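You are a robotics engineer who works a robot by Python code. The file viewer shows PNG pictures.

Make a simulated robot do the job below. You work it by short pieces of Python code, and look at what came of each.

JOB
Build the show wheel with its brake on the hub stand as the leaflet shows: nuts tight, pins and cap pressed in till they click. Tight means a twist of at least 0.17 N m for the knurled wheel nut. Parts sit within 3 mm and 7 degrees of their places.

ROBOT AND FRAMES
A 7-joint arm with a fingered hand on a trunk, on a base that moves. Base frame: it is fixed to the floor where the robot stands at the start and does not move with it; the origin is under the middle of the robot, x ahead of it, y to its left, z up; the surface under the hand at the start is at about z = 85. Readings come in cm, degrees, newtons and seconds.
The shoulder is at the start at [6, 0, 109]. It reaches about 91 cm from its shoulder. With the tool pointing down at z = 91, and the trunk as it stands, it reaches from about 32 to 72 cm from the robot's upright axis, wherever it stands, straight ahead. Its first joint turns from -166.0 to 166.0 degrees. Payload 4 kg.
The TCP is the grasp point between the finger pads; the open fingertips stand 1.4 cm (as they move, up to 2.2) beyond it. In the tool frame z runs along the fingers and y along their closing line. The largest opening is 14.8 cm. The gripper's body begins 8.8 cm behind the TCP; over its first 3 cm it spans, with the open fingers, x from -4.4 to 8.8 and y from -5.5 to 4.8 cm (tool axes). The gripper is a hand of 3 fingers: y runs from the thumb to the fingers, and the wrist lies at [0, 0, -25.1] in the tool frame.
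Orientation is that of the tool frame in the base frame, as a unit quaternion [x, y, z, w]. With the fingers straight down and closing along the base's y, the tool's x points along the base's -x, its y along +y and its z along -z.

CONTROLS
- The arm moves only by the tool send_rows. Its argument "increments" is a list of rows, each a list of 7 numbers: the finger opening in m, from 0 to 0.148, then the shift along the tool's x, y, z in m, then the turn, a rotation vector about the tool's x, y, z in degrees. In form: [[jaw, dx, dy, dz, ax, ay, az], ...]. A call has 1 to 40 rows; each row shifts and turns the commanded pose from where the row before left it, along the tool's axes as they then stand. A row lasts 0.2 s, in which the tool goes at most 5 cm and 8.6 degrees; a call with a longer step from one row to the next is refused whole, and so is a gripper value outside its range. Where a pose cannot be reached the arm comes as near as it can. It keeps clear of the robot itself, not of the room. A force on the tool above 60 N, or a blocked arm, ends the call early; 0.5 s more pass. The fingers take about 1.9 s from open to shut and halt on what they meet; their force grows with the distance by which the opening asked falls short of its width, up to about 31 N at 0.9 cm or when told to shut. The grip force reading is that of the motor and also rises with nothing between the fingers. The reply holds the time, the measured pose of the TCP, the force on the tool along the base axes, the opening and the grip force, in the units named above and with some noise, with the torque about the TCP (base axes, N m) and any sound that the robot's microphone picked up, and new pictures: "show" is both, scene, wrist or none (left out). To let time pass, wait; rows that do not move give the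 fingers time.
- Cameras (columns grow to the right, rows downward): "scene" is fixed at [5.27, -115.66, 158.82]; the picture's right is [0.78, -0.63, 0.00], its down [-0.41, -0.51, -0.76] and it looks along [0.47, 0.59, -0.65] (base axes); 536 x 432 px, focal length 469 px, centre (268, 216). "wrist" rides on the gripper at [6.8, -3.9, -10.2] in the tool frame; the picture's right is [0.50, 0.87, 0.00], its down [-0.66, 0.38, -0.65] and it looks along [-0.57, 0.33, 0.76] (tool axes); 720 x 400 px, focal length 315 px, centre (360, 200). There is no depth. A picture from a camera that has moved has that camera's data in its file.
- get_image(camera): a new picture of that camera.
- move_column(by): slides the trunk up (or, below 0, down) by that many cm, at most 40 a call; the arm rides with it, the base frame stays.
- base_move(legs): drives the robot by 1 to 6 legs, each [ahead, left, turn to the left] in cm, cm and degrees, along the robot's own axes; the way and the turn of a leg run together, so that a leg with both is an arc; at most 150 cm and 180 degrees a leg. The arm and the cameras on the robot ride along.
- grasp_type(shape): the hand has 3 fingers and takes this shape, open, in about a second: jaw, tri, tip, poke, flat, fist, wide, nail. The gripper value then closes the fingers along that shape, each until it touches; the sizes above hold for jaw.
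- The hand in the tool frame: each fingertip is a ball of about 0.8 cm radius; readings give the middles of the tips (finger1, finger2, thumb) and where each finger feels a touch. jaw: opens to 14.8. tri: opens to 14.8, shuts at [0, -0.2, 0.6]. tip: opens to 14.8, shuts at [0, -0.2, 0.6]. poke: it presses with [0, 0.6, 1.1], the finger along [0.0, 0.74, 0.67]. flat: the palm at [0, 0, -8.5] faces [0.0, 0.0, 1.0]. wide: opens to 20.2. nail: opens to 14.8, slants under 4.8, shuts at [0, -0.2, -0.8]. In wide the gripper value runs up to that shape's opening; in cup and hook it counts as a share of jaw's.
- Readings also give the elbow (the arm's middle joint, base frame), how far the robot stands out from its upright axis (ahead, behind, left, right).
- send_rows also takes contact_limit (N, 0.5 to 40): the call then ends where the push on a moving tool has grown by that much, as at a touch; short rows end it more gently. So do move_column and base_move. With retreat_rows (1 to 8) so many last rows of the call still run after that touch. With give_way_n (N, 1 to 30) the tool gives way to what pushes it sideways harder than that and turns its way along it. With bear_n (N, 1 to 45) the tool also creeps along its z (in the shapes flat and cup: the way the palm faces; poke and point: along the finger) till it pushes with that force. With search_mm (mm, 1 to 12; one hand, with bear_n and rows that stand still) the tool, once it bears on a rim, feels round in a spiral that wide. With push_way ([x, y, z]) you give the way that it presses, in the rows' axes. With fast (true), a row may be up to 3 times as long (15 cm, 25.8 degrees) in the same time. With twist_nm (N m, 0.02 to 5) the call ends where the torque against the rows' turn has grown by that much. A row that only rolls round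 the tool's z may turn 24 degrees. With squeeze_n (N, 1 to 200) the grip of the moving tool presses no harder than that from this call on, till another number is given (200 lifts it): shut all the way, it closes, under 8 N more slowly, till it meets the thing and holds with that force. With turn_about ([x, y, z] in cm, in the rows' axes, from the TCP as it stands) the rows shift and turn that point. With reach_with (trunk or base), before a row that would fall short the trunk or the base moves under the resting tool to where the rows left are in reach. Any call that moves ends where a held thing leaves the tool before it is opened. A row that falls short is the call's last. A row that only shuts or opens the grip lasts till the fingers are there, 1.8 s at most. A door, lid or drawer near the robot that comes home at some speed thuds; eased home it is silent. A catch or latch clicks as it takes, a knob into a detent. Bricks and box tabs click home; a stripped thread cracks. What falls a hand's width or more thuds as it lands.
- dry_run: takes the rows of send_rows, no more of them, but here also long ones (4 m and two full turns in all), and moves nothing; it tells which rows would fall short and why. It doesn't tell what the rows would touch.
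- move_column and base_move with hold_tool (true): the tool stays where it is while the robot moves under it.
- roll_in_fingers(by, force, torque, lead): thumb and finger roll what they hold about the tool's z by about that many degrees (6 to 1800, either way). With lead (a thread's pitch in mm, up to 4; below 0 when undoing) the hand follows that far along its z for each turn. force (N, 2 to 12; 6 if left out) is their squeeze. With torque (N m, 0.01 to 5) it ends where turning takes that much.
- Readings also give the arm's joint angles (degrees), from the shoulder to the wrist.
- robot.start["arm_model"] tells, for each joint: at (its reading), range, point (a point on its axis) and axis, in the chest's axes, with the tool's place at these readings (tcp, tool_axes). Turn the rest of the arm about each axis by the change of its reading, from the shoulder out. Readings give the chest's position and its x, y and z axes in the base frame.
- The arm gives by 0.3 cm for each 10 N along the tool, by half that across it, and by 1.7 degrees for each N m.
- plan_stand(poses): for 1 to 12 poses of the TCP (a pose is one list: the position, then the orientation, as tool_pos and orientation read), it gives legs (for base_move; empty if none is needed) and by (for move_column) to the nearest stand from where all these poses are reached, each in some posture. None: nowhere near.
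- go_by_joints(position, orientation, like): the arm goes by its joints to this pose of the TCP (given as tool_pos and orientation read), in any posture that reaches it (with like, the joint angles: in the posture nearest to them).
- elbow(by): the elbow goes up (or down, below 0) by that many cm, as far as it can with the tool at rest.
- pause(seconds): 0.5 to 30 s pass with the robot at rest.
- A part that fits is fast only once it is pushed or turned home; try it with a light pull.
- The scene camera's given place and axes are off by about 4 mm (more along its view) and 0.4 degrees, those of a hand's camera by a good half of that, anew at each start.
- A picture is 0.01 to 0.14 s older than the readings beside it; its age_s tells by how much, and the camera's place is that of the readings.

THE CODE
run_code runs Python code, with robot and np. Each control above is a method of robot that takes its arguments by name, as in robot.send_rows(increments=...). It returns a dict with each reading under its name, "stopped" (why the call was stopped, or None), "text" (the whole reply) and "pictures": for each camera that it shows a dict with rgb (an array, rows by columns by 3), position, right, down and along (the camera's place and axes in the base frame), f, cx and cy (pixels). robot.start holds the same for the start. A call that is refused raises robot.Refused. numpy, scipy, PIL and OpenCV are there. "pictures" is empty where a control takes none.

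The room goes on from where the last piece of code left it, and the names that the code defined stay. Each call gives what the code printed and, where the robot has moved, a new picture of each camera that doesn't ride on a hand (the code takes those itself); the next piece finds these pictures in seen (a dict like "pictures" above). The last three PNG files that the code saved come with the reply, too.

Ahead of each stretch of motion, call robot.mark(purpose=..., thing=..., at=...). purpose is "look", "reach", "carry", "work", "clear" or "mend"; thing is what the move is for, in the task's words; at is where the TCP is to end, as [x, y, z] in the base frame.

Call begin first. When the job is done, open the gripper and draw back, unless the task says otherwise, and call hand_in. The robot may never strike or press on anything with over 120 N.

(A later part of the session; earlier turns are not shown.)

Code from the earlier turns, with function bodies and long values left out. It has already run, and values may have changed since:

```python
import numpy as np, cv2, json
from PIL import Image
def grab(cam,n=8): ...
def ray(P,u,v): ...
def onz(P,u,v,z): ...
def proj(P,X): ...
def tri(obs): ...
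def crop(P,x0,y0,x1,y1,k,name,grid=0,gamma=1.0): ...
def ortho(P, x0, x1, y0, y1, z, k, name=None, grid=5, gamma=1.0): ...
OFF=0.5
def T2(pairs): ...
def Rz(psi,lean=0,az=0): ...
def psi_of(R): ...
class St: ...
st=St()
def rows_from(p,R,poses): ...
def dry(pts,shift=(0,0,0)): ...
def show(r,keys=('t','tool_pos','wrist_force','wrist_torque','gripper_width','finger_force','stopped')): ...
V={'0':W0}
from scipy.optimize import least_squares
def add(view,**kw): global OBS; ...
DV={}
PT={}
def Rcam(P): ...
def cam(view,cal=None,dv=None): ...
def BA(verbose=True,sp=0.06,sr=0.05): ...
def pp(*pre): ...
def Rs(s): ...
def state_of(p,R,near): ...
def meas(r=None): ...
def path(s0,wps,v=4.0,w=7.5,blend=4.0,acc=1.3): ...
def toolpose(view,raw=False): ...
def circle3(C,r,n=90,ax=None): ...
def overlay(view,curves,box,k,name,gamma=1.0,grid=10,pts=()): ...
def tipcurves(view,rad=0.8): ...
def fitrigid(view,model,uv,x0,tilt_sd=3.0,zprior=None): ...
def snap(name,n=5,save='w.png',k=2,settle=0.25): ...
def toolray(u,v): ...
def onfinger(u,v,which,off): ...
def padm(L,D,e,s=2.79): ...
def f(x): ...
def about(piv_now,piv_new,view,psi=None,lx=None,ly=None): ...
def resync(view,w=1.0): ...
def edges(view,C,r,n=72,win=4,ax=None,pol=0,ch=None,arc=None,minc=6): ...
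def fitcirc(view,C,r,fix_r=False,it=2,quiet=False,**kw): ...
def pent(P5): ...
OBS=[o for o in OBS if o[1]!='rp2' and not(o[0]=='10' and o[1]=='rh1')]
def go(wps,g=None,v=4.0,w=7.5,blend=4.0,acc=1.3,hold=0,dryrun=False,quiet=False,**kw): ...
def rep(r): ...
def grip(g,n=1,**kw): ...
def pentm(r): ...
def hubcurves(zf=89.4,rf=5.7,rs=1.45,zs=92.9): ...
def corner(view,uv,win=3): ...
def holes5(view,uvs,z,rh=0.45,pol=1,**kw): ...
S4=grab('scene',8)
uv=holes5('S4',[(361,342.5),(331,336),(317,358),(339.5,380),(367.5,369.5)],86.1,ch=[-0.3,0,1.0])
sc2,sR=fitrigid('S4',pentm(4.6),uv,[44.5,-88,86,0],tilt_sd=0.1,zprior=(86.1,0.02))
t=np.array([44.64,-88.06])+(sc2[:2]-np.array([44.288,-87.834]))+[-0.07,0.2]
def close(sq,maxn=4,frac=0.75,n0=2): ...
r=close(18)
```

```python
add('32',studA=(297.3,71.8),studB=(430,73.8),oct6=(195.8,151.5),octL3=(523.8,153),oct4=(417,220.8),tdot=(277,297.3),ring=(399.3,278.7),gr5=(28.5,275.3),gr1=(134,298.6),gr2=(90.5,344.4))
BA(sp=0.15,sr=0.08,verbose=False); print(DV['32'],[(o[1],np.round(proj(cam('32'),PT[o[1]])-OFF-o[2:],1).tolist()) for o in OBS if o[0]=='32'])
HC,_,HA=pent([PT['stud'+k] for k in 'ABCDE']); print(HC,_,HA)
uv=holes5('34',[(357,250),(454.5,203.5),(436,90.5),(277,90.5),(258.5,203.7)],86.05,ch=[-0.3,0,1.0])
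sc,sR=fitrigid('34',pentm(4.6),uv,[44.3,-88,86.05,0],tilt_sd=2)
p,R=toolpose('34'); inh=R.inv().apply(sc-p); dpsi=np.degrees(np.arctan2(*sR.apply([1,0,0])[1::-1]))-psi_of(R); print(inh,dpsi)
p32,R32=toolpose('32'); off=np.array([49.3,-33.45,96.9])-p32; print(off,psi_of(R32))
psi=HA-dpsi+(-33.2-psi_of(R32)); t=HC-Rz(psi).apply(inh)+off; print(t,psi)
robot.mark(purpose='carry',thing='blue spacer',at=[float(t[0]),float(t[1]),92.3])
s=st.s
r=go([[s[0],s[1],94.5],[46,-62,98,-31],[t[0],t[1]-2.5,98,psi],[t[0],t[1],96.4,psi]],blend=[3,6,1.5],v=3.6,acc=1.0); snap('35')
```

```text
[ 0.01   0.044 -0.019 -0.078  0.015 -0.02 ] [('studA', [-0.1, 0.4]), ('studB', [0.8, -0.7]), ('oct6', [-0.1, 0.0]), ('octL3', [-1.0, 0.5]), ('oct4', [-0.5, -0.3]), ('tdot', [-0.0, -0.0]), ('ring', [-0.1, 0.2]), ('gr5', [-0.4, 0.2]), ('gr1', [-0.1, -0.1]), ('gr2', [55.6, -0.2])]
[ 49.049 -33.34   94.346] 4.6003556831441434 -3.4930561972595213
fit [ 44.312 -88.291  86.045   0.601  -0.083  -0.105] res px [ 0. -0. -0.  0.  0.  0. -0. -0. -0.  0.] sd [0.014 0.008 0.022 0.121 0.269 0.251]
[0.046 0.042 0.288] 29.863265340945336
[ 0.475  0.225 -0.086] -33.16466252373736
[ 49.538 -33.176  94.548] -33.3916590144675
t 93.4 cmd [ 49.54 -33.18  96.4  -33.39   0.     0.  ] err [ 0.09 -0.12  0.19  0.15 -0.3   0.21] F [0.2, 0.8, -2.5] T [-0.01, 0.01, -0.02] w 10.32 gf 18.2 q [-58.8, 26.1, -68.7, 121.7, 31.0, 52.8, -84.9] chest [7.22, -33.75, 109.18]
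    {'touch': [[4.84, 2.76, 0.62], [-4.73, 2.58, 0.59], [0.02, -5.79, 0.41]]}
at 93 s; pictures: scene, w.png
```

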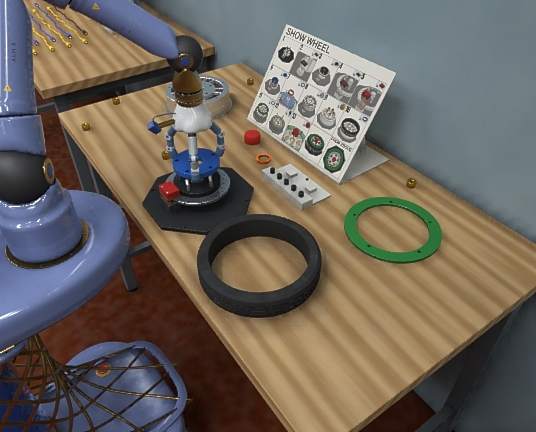

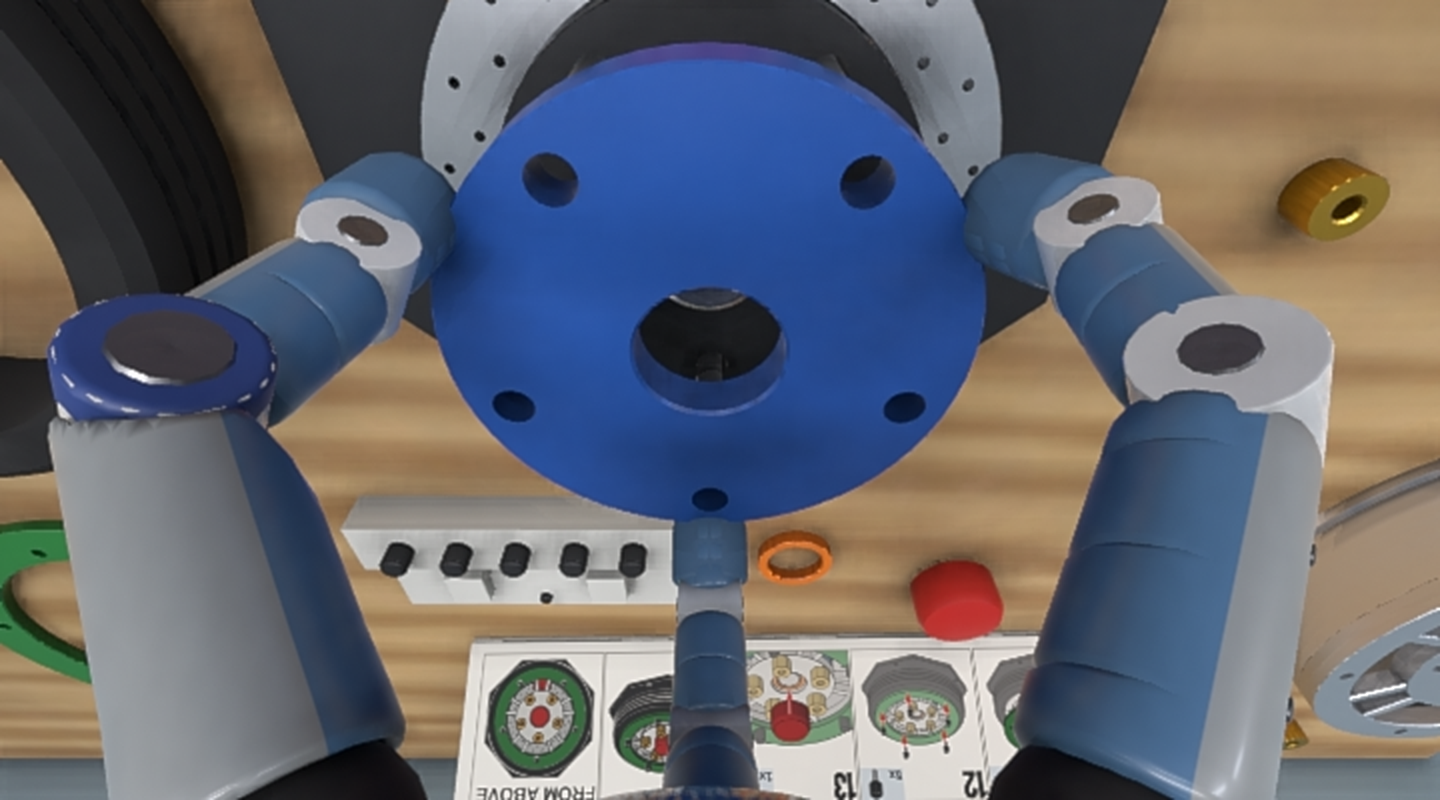

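```python
OBS=[o for o in OBS if not(o[0]=='32' and o[1]=='gr2')]; add('32',gr3=(90.5,344.4))
def blob(view,uv,rad=5,sign=1,ch=None):
    im=V[view]['f32']; g=im.mean(2) if ch is None else im@np.array(ch,float); u,v=uv
    for it in range(4):
        x0,y0=int(round(u))-rad,int(round(v))-rad
        if x0<0 or y0<0 or x0+2*rad+1>g.shape[1] or y0+2*rad+1>g.shape[0]: return None
        W=g[y0:y0+2*rad+1,x0:x0+2*rad+1]*sign; bg=np.median(np.r_[W[0],W[-1],W[:,0],W[:,-1]]); d=np.clip(bg-W-0.25*(bg-W.min()),0,None)
        if d.sum()<=0: return None
        yy,xx=np.mgrid[:2*rad+1,:2*rad+1]; u=x0+(d*xx).sum()/d.sum(); v=y0+(d*yy).sum()/d.sum()
    return (u,v)
dots=[(258.5,10),(286,8),(240.3,50.3),(262.3,40),(237,90.6),(252,75.6),(254.3,109.5),(246.3,127),(265.4,139.5),(264,157),(442.5,9.5),(469.5,11.5),(465,41.3),(486.6,51.7),(474,76.6),(488.3,92),(471.5,110.4),(478.3,127.6),(459,140),(459.5,157)]
for i,d in enumerate(dots):
    b=blob('32',d); 
    if b is None: continue
    X=onz(cam('32'),b[0]+OFF,b[1]+OFF,89.75); add('32',**{'dd%d'%i:b}); PT['dd%d'%i]=X
def transfer(view,names,rad=5,tol=5,shift=(0,0)):
    out={}
    for k in names:
        uv=proj(cam(view),PT[k])-OFF+shift; b=blob(view,uv,rad)
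        if b is not None and np.linalg.norm(np.array(b)-uv)<tol: out[k]=b; print(k,np.round(uv,1),np.round(np.array(b)-uv,1),end='; ')
    return out
o=transfer('35',['dd%d'%i for i in (2,3,4,5,12,13,14,15)]+['tdot','gr5'])
```

```text
dd2 [227.7  39.7] [-1.2  1.3]; dd3 [250.6  28.6] [-1.3  1.6]; dd4 [225.7  82.8] [-3.3  3.4]; dd5 [240.9  66.6] [-1.3  1.3]; dd12 [463.5  29.1] [-2.4  2.5]; dd13 [486.3  39.8] [-2.8  2.5]; dd14 [473.5  66.9] [-2.6  2. ]; dd15 [488.5  83.1] [-0.5  3.8]; tdot [273.9 299.3] [-1.2 -0.7]; gr5 [ 20.  277.2] [-1.2 -1. ];
at 93 s; pictures: none, as the robot has not moved
```

```python
for k in('dd4','dd15'): o.pop(k)
add('35',**o); add('35',octL3=(522.5,149.5),tr1=(170.3,264.3),ring=(397,280.3))
def pnp(view,names=None,sp=0.2,sr=0.1):
    ob=[o for o in OBS if o[0]==view and o[1] in PT and (names is None or o[1] in names)]
    X=np.array([PT[o[1]] for o in ob]); uv=np.array([o[2:] for o in ob])+OFF
    def f(d): return np.r_[((proj(cam(view,None,{view:d}),X)-uv)/0.4).ravel(),d[:3]/sp,d[3:]/sr]
    s=least_squares(f,np.zeros(6),loss='soft_l1',f_scale=1.5); DV[view]=s.x
    print('pnp',s.x,[(o[1],np.round(e,1).tolist()) for o,e in zip(ob,s.fun[:2*len(ob)].reshape(-1,2)*0.4) if np.linalg.norm(e)>0.7])
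pnp('35')
uv=holes5('35',[(355,250),(452,203.5),(434,91),(275,90),(257,203)],96.2,ch=[-0.3,0,1.0])
sc,sR=fitrigid('35',pentm(4.6),uv,[49,-33.3,96.2,-3],tilt_sd=2); print(HC,HA)
```

```text
pnp [-0.136  0.086  0.049  0.001 -0.136  0.173] [('octL3', [0.3, 1.0]), ('tr1', [-1.0, 0.6])]
fit [ 49.422 -33.293  96.247  -3.698  -0.219   0.056] res px [ 0. -0. -0.  0.  0. -0.  0.  0. -0. -0.] sd [0.014 0.008 0.022 0.121 0.269 0.252]
[ 49.049 -33.34   94.346] -3.4930561972595213
at 93 s; pictures: none, as the robot has not moved
```

```python
C,r_=fitcirc('32',[HC[0],HC[1],89.75],7.8,arc=[(-140,-50),(45,135)],pol=-1)
C2,r2=fitcirc('35',[HC[0],HC[1],89.75],7.8,arc=[(-135,-95),(90,130)],pol=-1)
cs=[circle3([*HC[:2],92.9],1.35),circle3([*HC[:2],92.75],1.5),circle3([*HC[:2],90.9],1.6),np.array([[*PT['studD'][:2],90.9],PT['studD']])]
overlay('32',cs,(300,80,420,170),9,'c1.png',gamma=.7); overlay('35',cs,(300,125,420,215),9,'c2.png',gamma=.7)
```

```text
circ [ 49.094 -33.269  89.75 ] r 7.879 n 32 mad 0.004
circ [ 49.084 -33.267  89.75 ] r 7.887 n 10 mad 0.004
at 93 s; pictures: c1.png, c2.png
```

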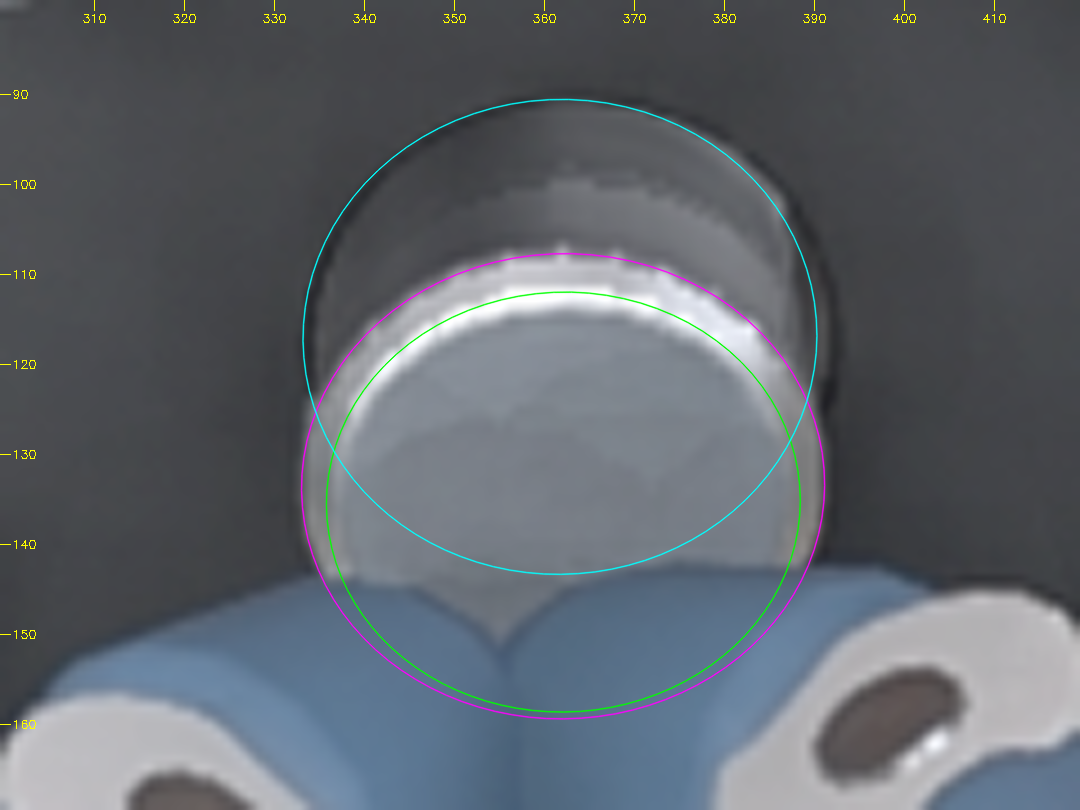

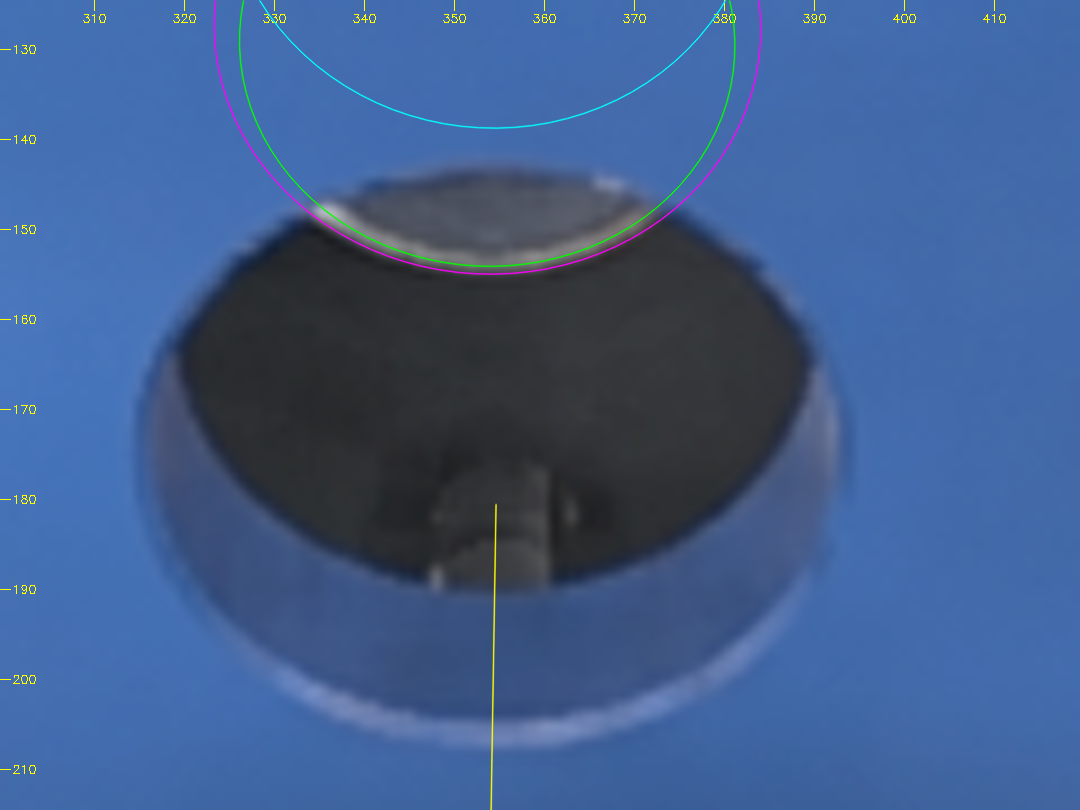

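```python
s=st.s.copy(); a=s+[-0.36,-0.04,-0.4,0.2,0,0]; b=a-[0,0,1.3,0,0,0]; c_=a-[0,0,4.2,0,0,0]
r=go([a,b],v=0.4,acc=0.3,blend=0.1,contact_limit=4)
if not r['stopped']: r=go([c_],v=0.5,acc=0.4,contact_limit=5)
snap('36')
```

```text
t 95.1 cmd [ 49.18 -33.22  94.7  -33.19   0.     0.  ] err [-0.05 -0.11  0.09 -0.05 -0.3   0.21] F [1.5, 0.7, -3.9] T [0.02, -0.01, -0.03] w 10.32 gf 18.6 q [-56.9, 26.9, -66.2, 123.7, 32.9, 50.0, -86.6] chest [7.2, -33.75, 109.18]
    {'touch': [[4.85, 2.83, 0.54], [-4.71, 2.6, 0.64], [-0.07, -5.73, 0.38]]}
t 96.2 cmd [ 49.18 -33.22  94.35 -33.19   0.     0.  ] err [-0.08  0.03  0.04  0.06 -0.3   0.21] F [1.0, -0.1, -2.4] T [-0.02, -0.01, -0.03] w 10.31 gf 17.4 q [-56.1, 27.3, -65.2, 124.1, 33.5, 49.2, -87.0] chest [7.22, -33.75, 109.17]
   STOP stopped in row 3: the force on the tool changed by as much as was asked; the commanded pose now lies on the row's line, as far along as the tool got
    {'touch': [[4.85, 2.79, 0.53], [-4.69, 2.6, 0.64], [0.01, -5.84, 0.43]]}
at 96 s; pictures: scene, w.png
```

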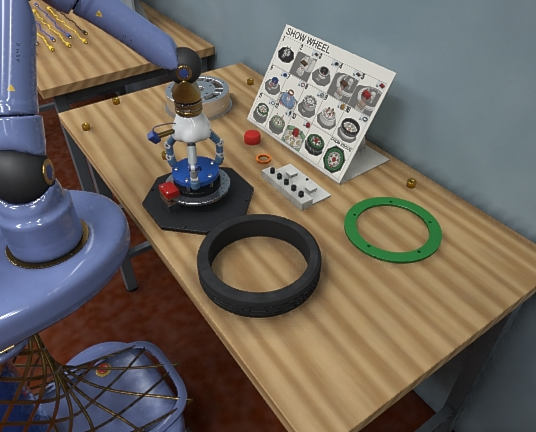

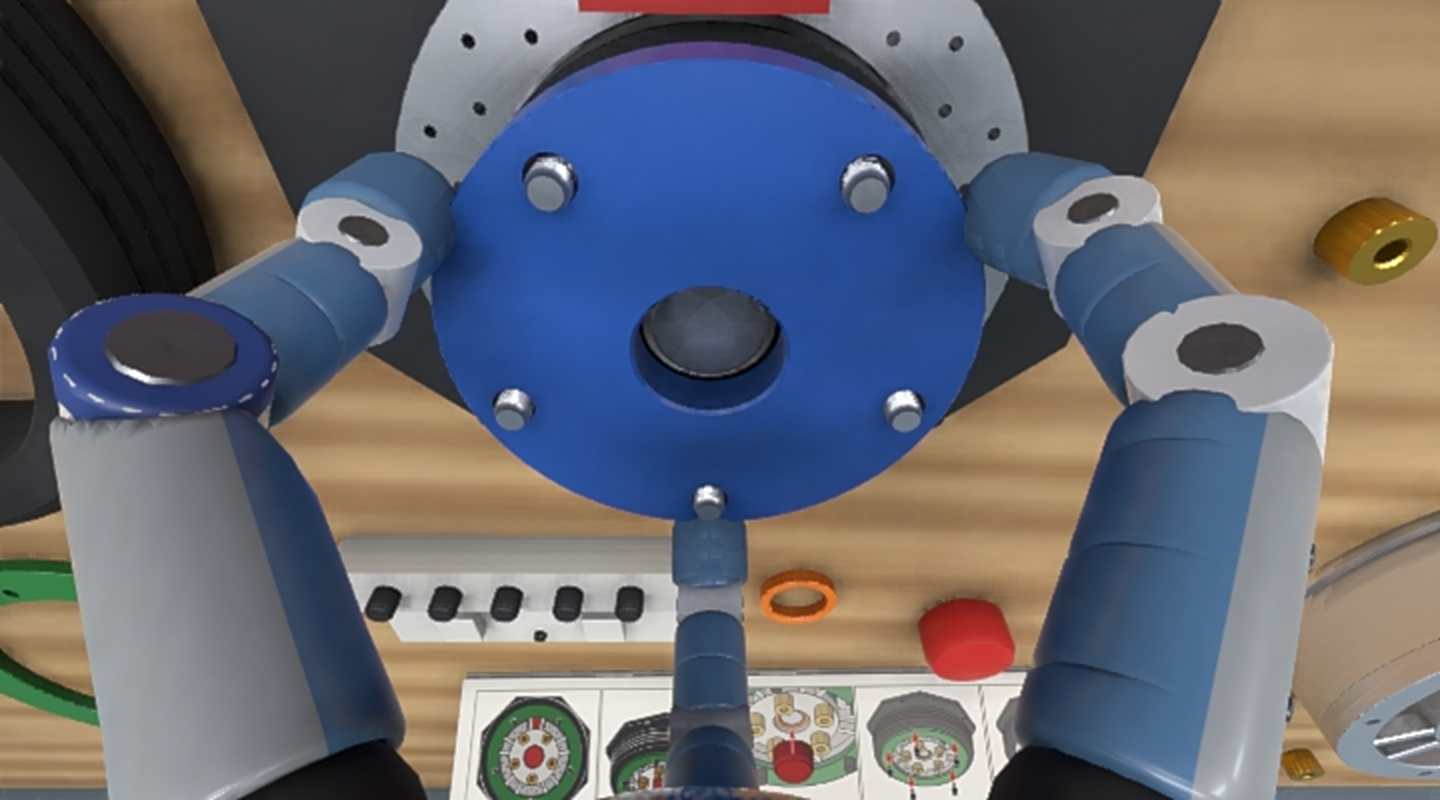

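```python
r=go([[49.2,-33.22,91.9]],v=0.5,acc=0.4,contact_limit=9); snap('37')
```

```text
t 98.1 cmd [ 49.2  -33.22  92.41 -33.19   0.     0.  ] err [-0.11  0.01  0.09 -0.05 -0.3   0.21] F [2.0, 0.3, 1.1] T [-0.06, 0.01, -0.07] w 9.91 gf 18.0 q [-52.9, 29.1, -61.5, 124.8, 36.1, 46.7, -89.0] chest [7.2, -33.75, 109.18]
   STOP stopped in row 6: the force on the tool changed by as much as was asked; the commanded pose now lies on the row's line, as far along as the tool got
    {'touch': [[4.86, 2.64, 0.66], [-4.65, 2.57, 0.55], [0.03, -5.76, 0.42]]}
at 98 s; pictures: scene, w.png
```

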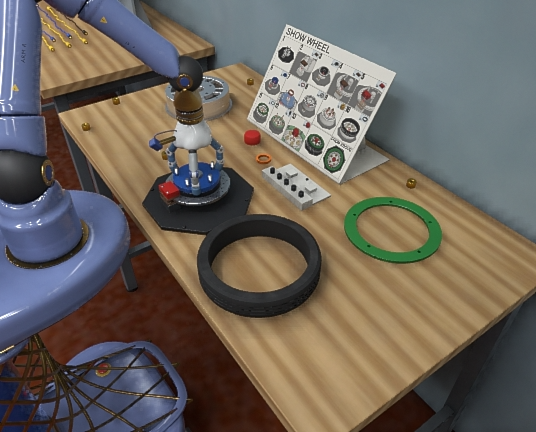

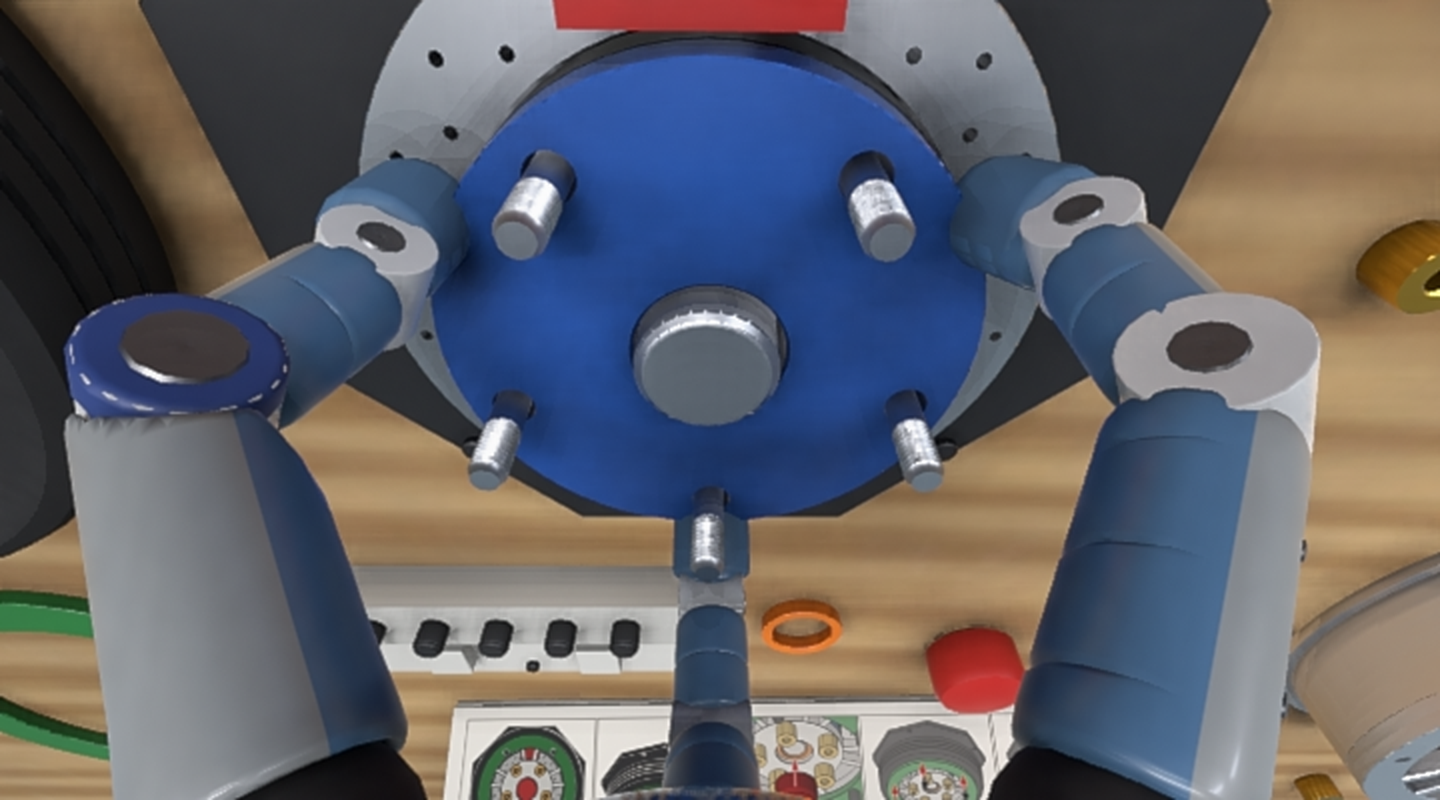

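```python
add('37',studA=(257.3,120.3),studB=(444.3,121),studC=(463,240),studD=(353.8,287.3),studE=(242.7,239.8),oct5=(291,257.6),oct4=(418,257.6),tdot=(265.8,333),octL2=(635,5))
pnp('37')
for z in (91.8,91.9,92.0): fitcirc('37',[HC[0],HC[1],z],5.58,arc=[(-90,-15),(15,90),(150,210)],ch=[-1,0,1.0],pol=-1)
add('17',p2h1=(338.6,117.3),p2h2=(394.1,117.4),tdot=(298,152.5),tr6=(466.2,74.5),tr5=(92,73.3),tr4=(436,163.3),pin3=(269,40),pin4=(344.5,40),pin5=(421,40.5),pin2=(192,39.5),pin1=(115.5,39))
pnp('17')
for z in (85.6,85.75,85.9):
    C,ro=fitcirc('17',[72.2,-30.2,z],2.1,arc=[(-30,150)],ch=[1,0,-1.0],pol=-1,it=3); C2,ri=fitcirc('17',[72.2,-30.2,z],1.6,arc=[(170,290)],ch=[1,0,-1.0],pol=1,it=3)
    C3,ro3=fitcirc('2',[72.2,-30.2,z],2.1,arc=[(-40,130)],ch=[1,0,-1.0],pol=-1,it=3); C4,ro4=fitcirc('37',[72.2,-30.2,z],2.1,arc=[(-80,90)],ch=[1,0,-1.0],pol=-1,it=3)
C,ro=fitcirc('17',[72.2,-30.2,85.75],2.1,arc=[(-30,150)],ch=[1,0,-1.0],pol=-1,it=3)
overlay('17',[circle3(C,ro),circle3(C-[0,0,.6],ro),circle3(C,1.6)],(510,35,630,140),10,'c1.png')
```

```text
pnp [-0.008  0.08   0.013  0.083 -0.151 -0.038] [('studD', [-0.4, -1.2]), ('studE', [-1.1, 0.2]), ('oct4', [1.9, -0.1])]
circ [ 49.234 -33.29   91.8  ] r 5.759 n 37 mad 0.010
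circ [ 49.16  -33.284  91.9  ] r 5.706 n 37 mad 0.010
circ [ 49.085 -33.278  92.   ] r 5.653 n 36 mad 0.010
pnp [-0.015 -0.198  0.106 -0.015  0.03   0.095] [('p2h2', [-0.1, -0.7]), ('tr6', [-1.9, -0.3]), ('tr5', [0.4, -0.7]), ('tr4', [0.7, 0.3]), ('pin4', [0.9, 0.3]), ('pin1', [-1.4, 0.4])]
circ [ 72.326 -29.913  85.6  ] r 2.121 n 36 mad 0.002
circ [ 72.319 -29.928  85.6  ] r 1.606 n 24 mad 0.002
circ [ 72.377 -29.903  85.6  ] r 2.067 n 34 mad 0.014
circ [ 72.731 -30.017  85.6  ] r 2.031 n 34 mad 0.012
circ [ 72.258 -30.014  85.75 ] r 2.101 n 36 mad 0.002
circ [ 72.25  -30.029  85.75 ] r 1.591 n 24 mad 0.003
circ [ 72.292 -30.01   85.75 ] r 2.055 n 34 mad 0.015
circ [ 72.454 -30.04   85.75 ] r 2.013 n 34 mad 0.012
circ [ 72.189 -30.115  85.9  ] r 2.082 n 36 mad 0.002
circ [ 72.182 -30.13   85.9  ] r 1.576 n 24 mad 0.003
circ [ 72.207 -30.117  85.9  ] r 2.042 n 34 mad 0.015
circ [ 72.177 -30.064  85.9  ] r 1.995 n 34 mad 0.012
circ [ 72.258 -30.014  85.75 ] r 2.101 n 36 mad 0.002
at 98 s; pictures: c1.png
```

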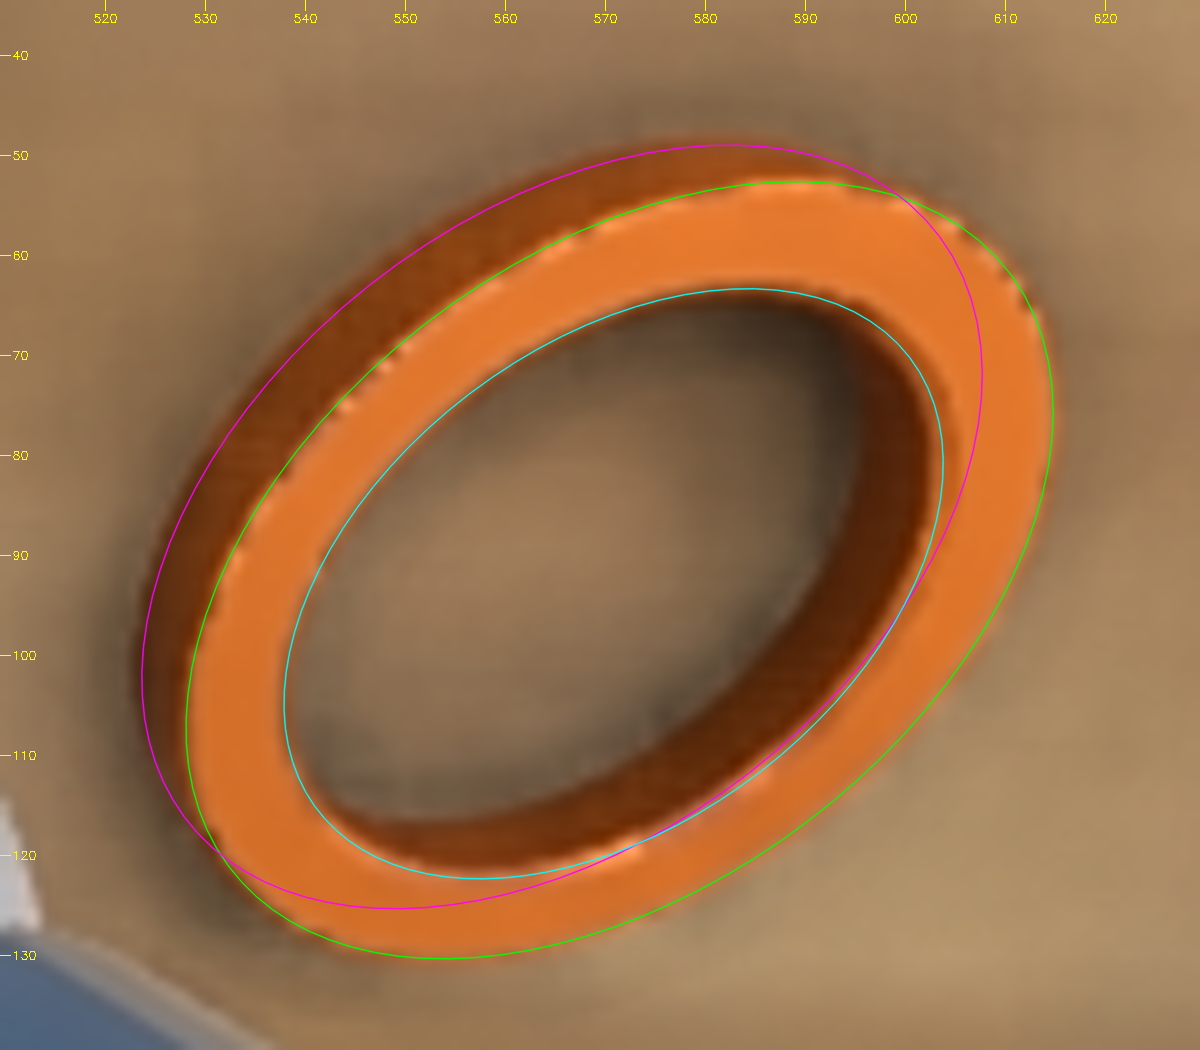

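```python
robot.mark(purpose='clear',thing='blue spacer',at=[49.2,-33.2,98])
grip(12.4)
robot.mark(purpose='reach',thing='orange centring ring',at=[72.2,-30.1,86.5])
r=go([[49.2,-33.22,98.3,-36],[72.3,-30.05,97,-57.5],[72.3,-30.05,89.5]],g=[12.4,5.4,5.4],blend=[2.5,5]); snap('38')
```

```text
t 99.6 cmd [ 49.2  -33.22  92.41 -33.19   0.     0.  ] err [-0.05 -0.03  0.07  0.06 -0.3   0.21] F [0.46, 0.14, 0.87] T [-0.04, 0.02, -0.02] w 12.53 gf 0.0 q [-52.9, 29.0, -61.5, 125.0, 36.2, 46.5, -89.1] chest [7.19, -33.75, 109.18]
   tips [[5.97, 3.47, 0.6], [-6.09, 3.47, 0.61], [-0.03, -6.98, 0.66]] r [6.91 7.01 6.98]
t 102.2 cmd [ 72.3  -30.05  89.5  -57.5    0.     0.  ] err [-0.1  -0.14  0.22  0.11 -0.05  0.16] F [0.2, 0.3, 0.2] T [-0.02, 0.0, -0.01] w 5.3 gf 0.1 q [-28.9, 63.2, -52.7, 65.9, 48.5, 72.0, -53.8] chest [7.07, -33.62, 109.4]
at 102 s; pictures: scene, w.png
```

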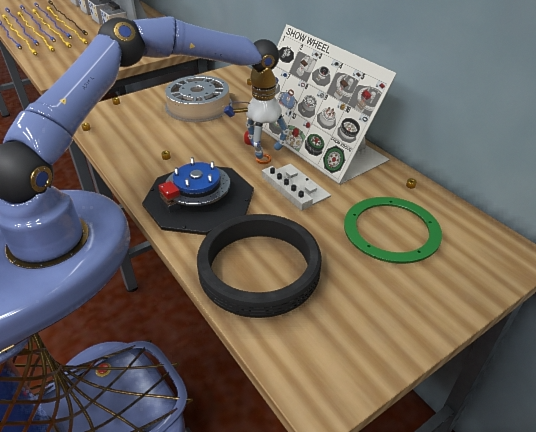

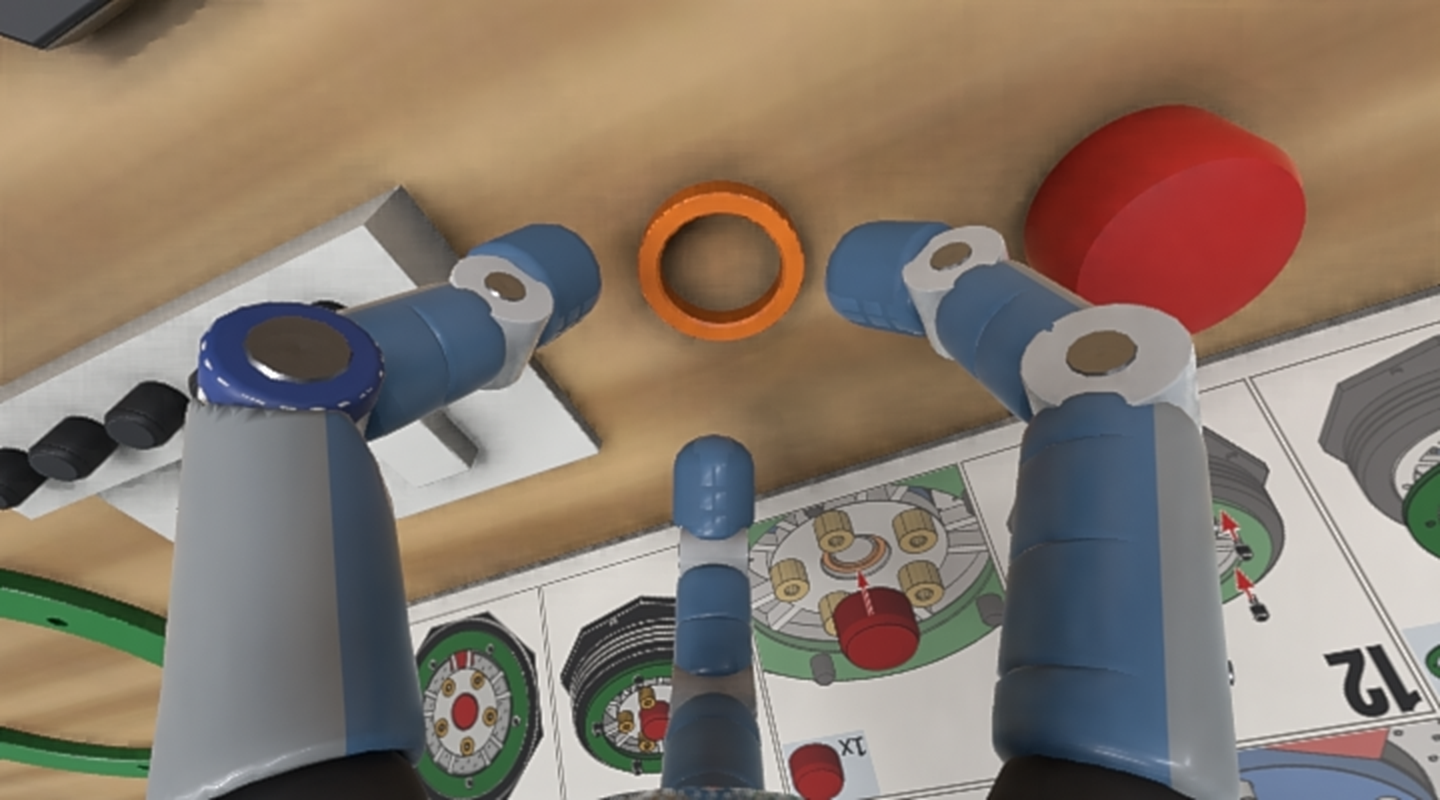

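```python
TB=np.array([-0.1,0.17,0])
def circ_depth(view,C,rtrue,**kw):
    """centre of a level circle of known radius (its height follows from the size)"""
    P=cam(view); C,r_=fitcirc(view,C,rtrue,it=3,quiet=True,**kw); X=P['position']+(C-P['position'])*rtrue/r_; return X
C=circ_depth('38',onz(cam('38'),361,133,85.87),2.08,arc=[(-130,75)],ch=[1,0,-1.0],pol=-1); p,R=toolpose('38'); print(C,p)
t=st.s[:3]+(C-R.apply(TB)+[0,0,1.0]-p); print(t)
r=go([[t[0],t[1],t[2]+1.0],t],blend=0.5,v=1.5,acc=0.8,contact_limit=3)
if not r['stopped']: r=go([[t[0],t[1],t[2]-0.65]],v=0.2,acc=0.2,contact_limit=4)
snap('39',save=None); print(toolpose('39')[0],r['fingertips'])
r=close(6); snap('40',save=None)
a=crop(V['39'],230,80,500,270,4,None,grid=10); b=crop(V['40'],230,80,500,270,4,None,grid=10); Image.fromarray(np.vstack([a,b])).save('c1.png')
```

```text
[ 72.23  -30.173  85.78 ] [ 72.102 -30.356  89.63 ]
[ 72.232 -29.874  86.65 ]
t 103.8 cmd [ 72.23 -29.87  86.65 -57.5    0.     0.  ] err [ 0.06  0.04  0.03  0.11 -0.05  0.16] F [-0.1, -0.2, -0.4] T [0.03, 0.02, 0.0] w 5.29 gf 0.0 q [-28.7, 65.4, -50.8, 66.6, 49.4, 68.9, -54.1] chest [7.07, -33.62, 109.4]
t 105.1 cmd [ 72.23 -29.87  86.33 -57.5    0.     0.  ] err [-0.03 -0.05  0.21  0.11  0.01  0.26] F [-0.7, 0.6, 1.7] T [0.0, 0.0, 0.0] w 5.34 gf 0.1 q [-28.6, 65.4, -50.6, 66.8, 49.3, 68.6, -54.2] chest [7.06, -33.62, 109.4]
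   STOP stopped in row 4: the force on the tool changed by as much as was asked; the commanded pose now lies on the row's line, as far along as the tool got
    {'touch': [[2.98, 1.57, 1.53], None, None]}
[ 72.104 -30.196  86.472] [[2.96, 1.74, 0.56], [-3.06, 1.74, 0.59], [-0.02, -3.51, 0.61]]
t 106.0 cmd [ 72.23 -29.87  86.33 -57.5    0.     0.  ] err [-0.06 -0.06  0.26  0.11 -0.05  0.16] F [-0.38, -0.25, 1.22] T [-0.04, 0.05, 0.01] w 3.55 gf 6.0 q [-28.6, 65.4, -50.7, 66.7, 49.2, 68.7, -54.1] chest [7.05, -33.62, 109.41]
    {'touch': [[1.78, 1.02, 0.83], [-1.81, 1.18, 0.83], [-0.13, -2.12, 1.02]]}
   tips [[2.35, 1.42, 0.56], [-2.4, 1.32, 0.61], [-0.01, -2.63, 0.74]] r [2.75 2.74 2.63]
at 106 s; pictures: scene, c1.png
```

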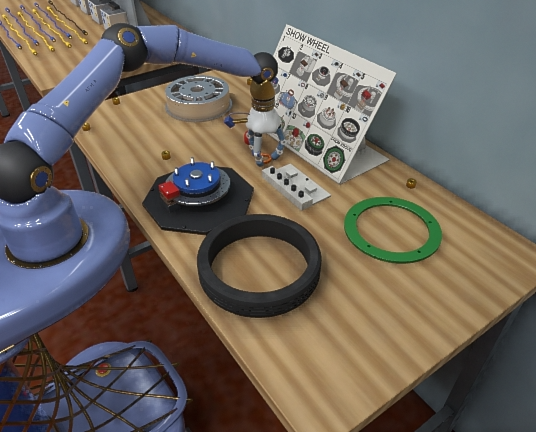

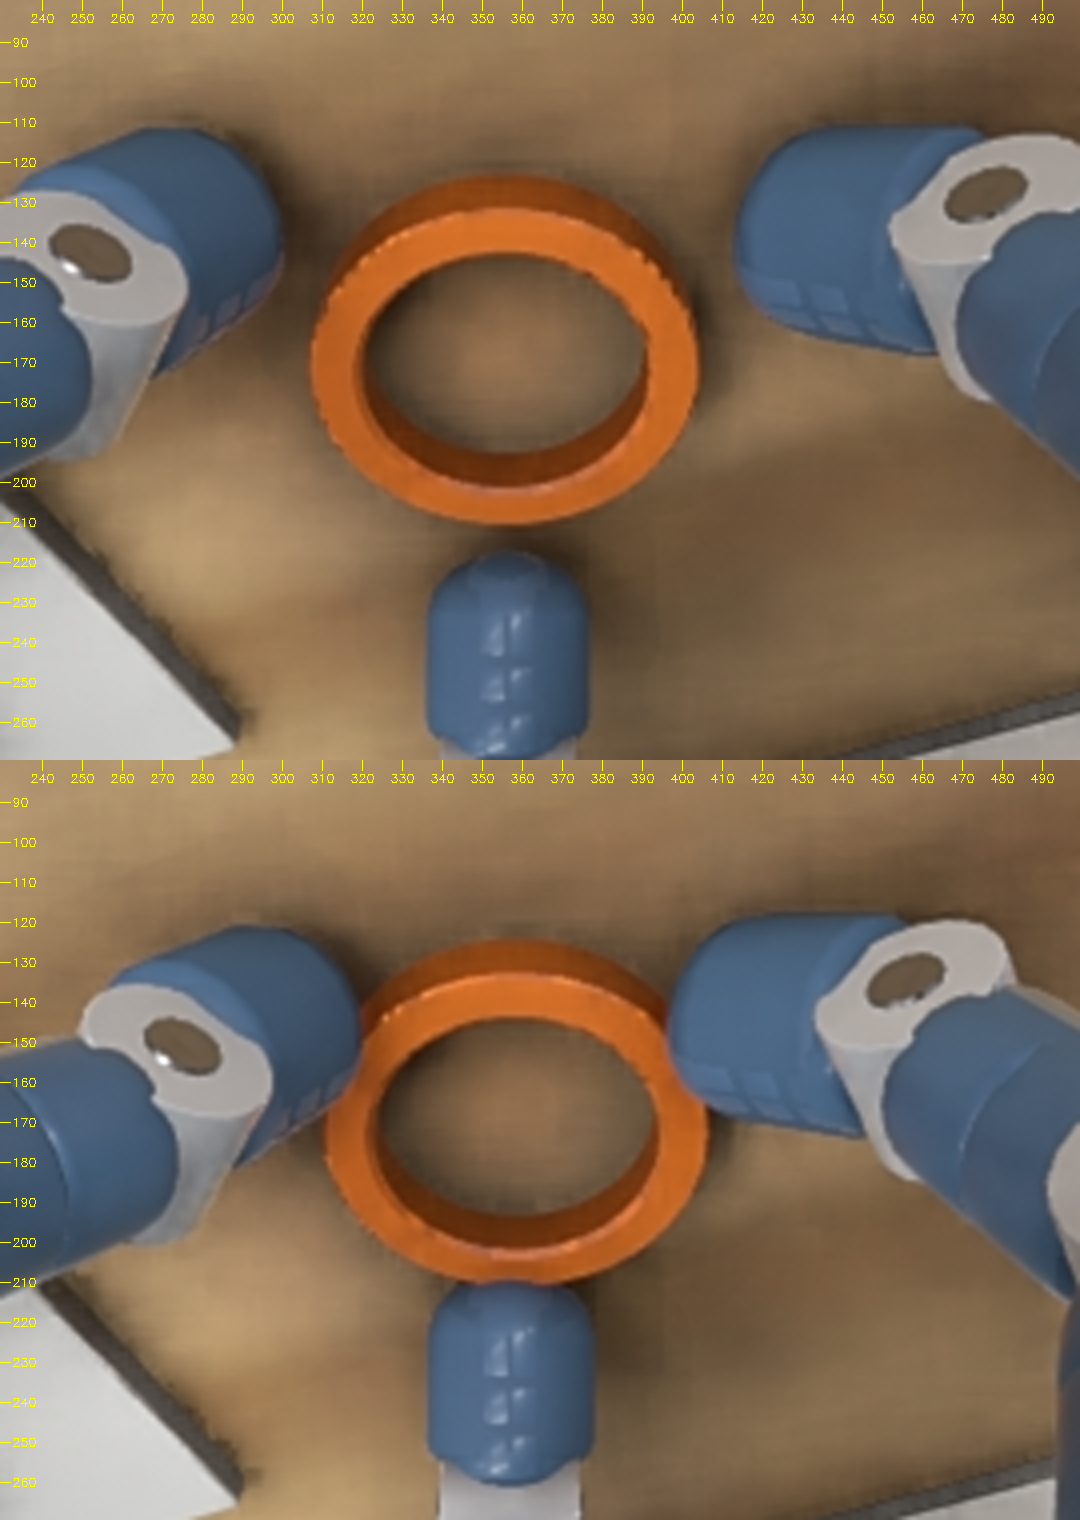

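```python
robot.mark(purpose='carry',thing='orange centring ring',at=[49.1,-33.3,93.6])
s=st.s
r=go([[s[0]-0.3,s[1],s[2]+3.2]],v=1.2,acc=0.6); snap('41',save=None); print(r['fingertips'])
for v in('40','41'):
    C=circ_depth(v,onz(cam(v),358.5,171,toolpose(v)[0][2]-0.7),2.08,arc=[(-110,-45),(-10,60),(125,180)],ch=[1,0,-1.0],pol=-1); p,R=toolpose(v); print(R.inv().apply(C-p))
crop(V['41'],270,90,450,240,6,'c1.png',grid=10)
```

```text
t 107.1 cmd [ 72.07 -29.87  88.09 -57.5    0.     0.  ] err [ 0.05 -0.1  -0.02  0.11  0.01  0.26] F [0.8, 0.0, -0.2] T [0.0, -0.04, 0.0] w 2.09 gf 0.0 q [-28.8, 63.6, -50.7, 67.2, 47.9, 69.6, -53.8] chest [7.07, -33.62, 109.4]
   STOP stopped in row 4: the held thing left the tool; the commanded pose is now the measured one
[[1.6, 0.88, 0.68], [-1.49, 0.88, 0.59], [-0.04, -1.65, 0.53]]
[ 0.521 -0.115  0.04 ]
[ 1.989 -1.007 -3.276]
at 108 s; pictures: scene, c1.png
```

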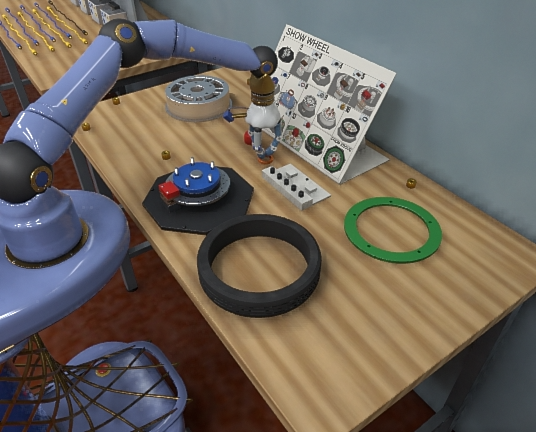

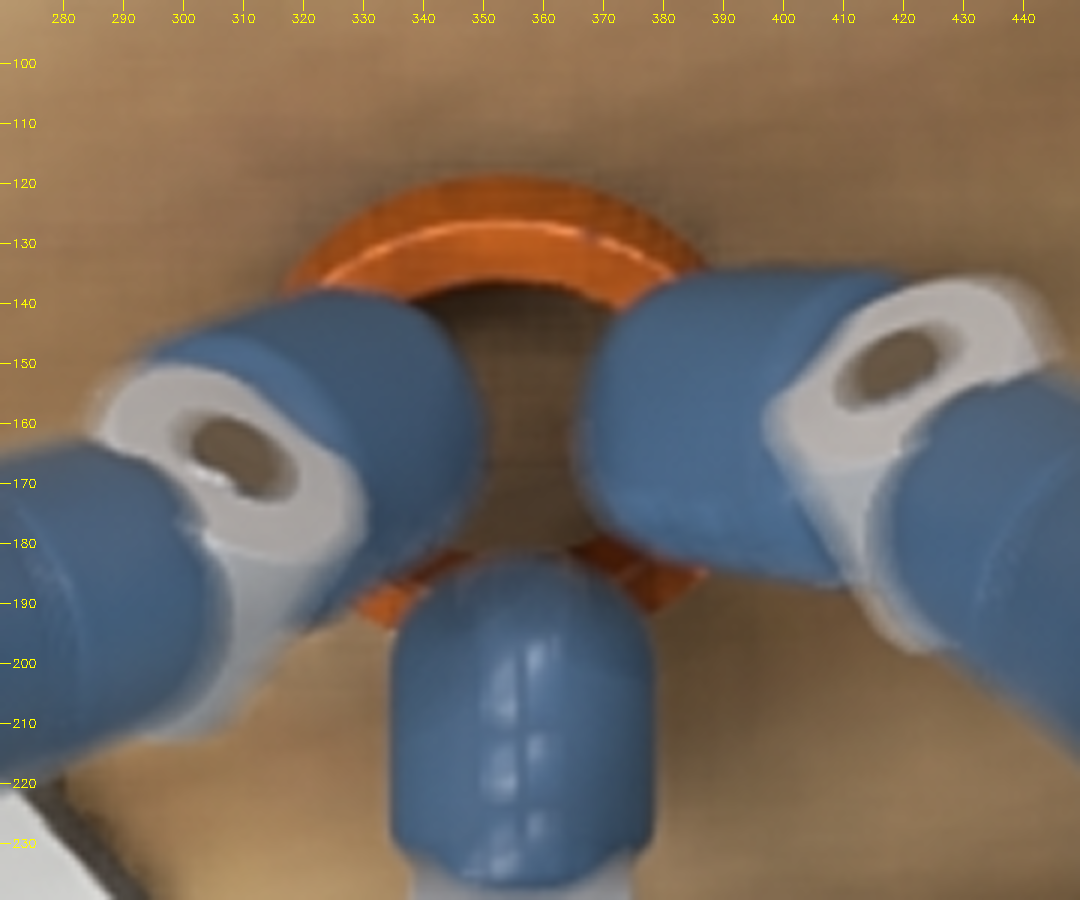

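```python
robot.mark(purpose='mend',thing='orange centring ring',at=[72.2,-29.9,85.7])
go([[72.1,-29.9,89.6]],g=5.0,v=1.5,quiet=True)
r=robot.grasp_type(shape='nail'); st.last=r; st.g=14.8; rep(r); print(r['fingertips'])
r=grip(4.75); snap('42')
s=grab('scene',8); crop(s,210,90,320,190,10,'c1.png')
```

```text
t 109.4 cmd [ 72.1 -29.9  89.6 -57.5   0.    0. ] err [-0.17 -0.14  0.22  0.11  0.01  0.26] F [0.5, 0.9, -0.7] T [0.01, 0.0, 0.0] w 14.08 gf 0.0 q [-28.7, 62.2, -51.0, 66.7, 46.9, 71.0, -53.4] chest [7.07, -33.62, 109.4]
[[6.92, 4.03, 0.76], [-6.96, 4.08, 0.7], [-0.03, -8.1, 0.64]]
t 111.9 cmd [ 72.1 -29.9  89.6 -57.5   0.    0. ] err [-0.16 -0.14  0.22  0.11  0.01  0.26] F [0.0, -0.01, 0.04] T [-0.03, -0.03, 0.0] w 4.78 gf 0.0 q [-28.7, 62.2, -51.0, 66.7, 46.9, 71.0, -53.4] chest [7.07, -33.62, 109.4]
   tips [[2.79, 1.56, -0.9], [-2.67, 1.59, -0.78], [0.0, -3.16, -0.82]] r [3.2  3.11 3.16]
at 112 s; pictures: scene, w.png, c1.png
```

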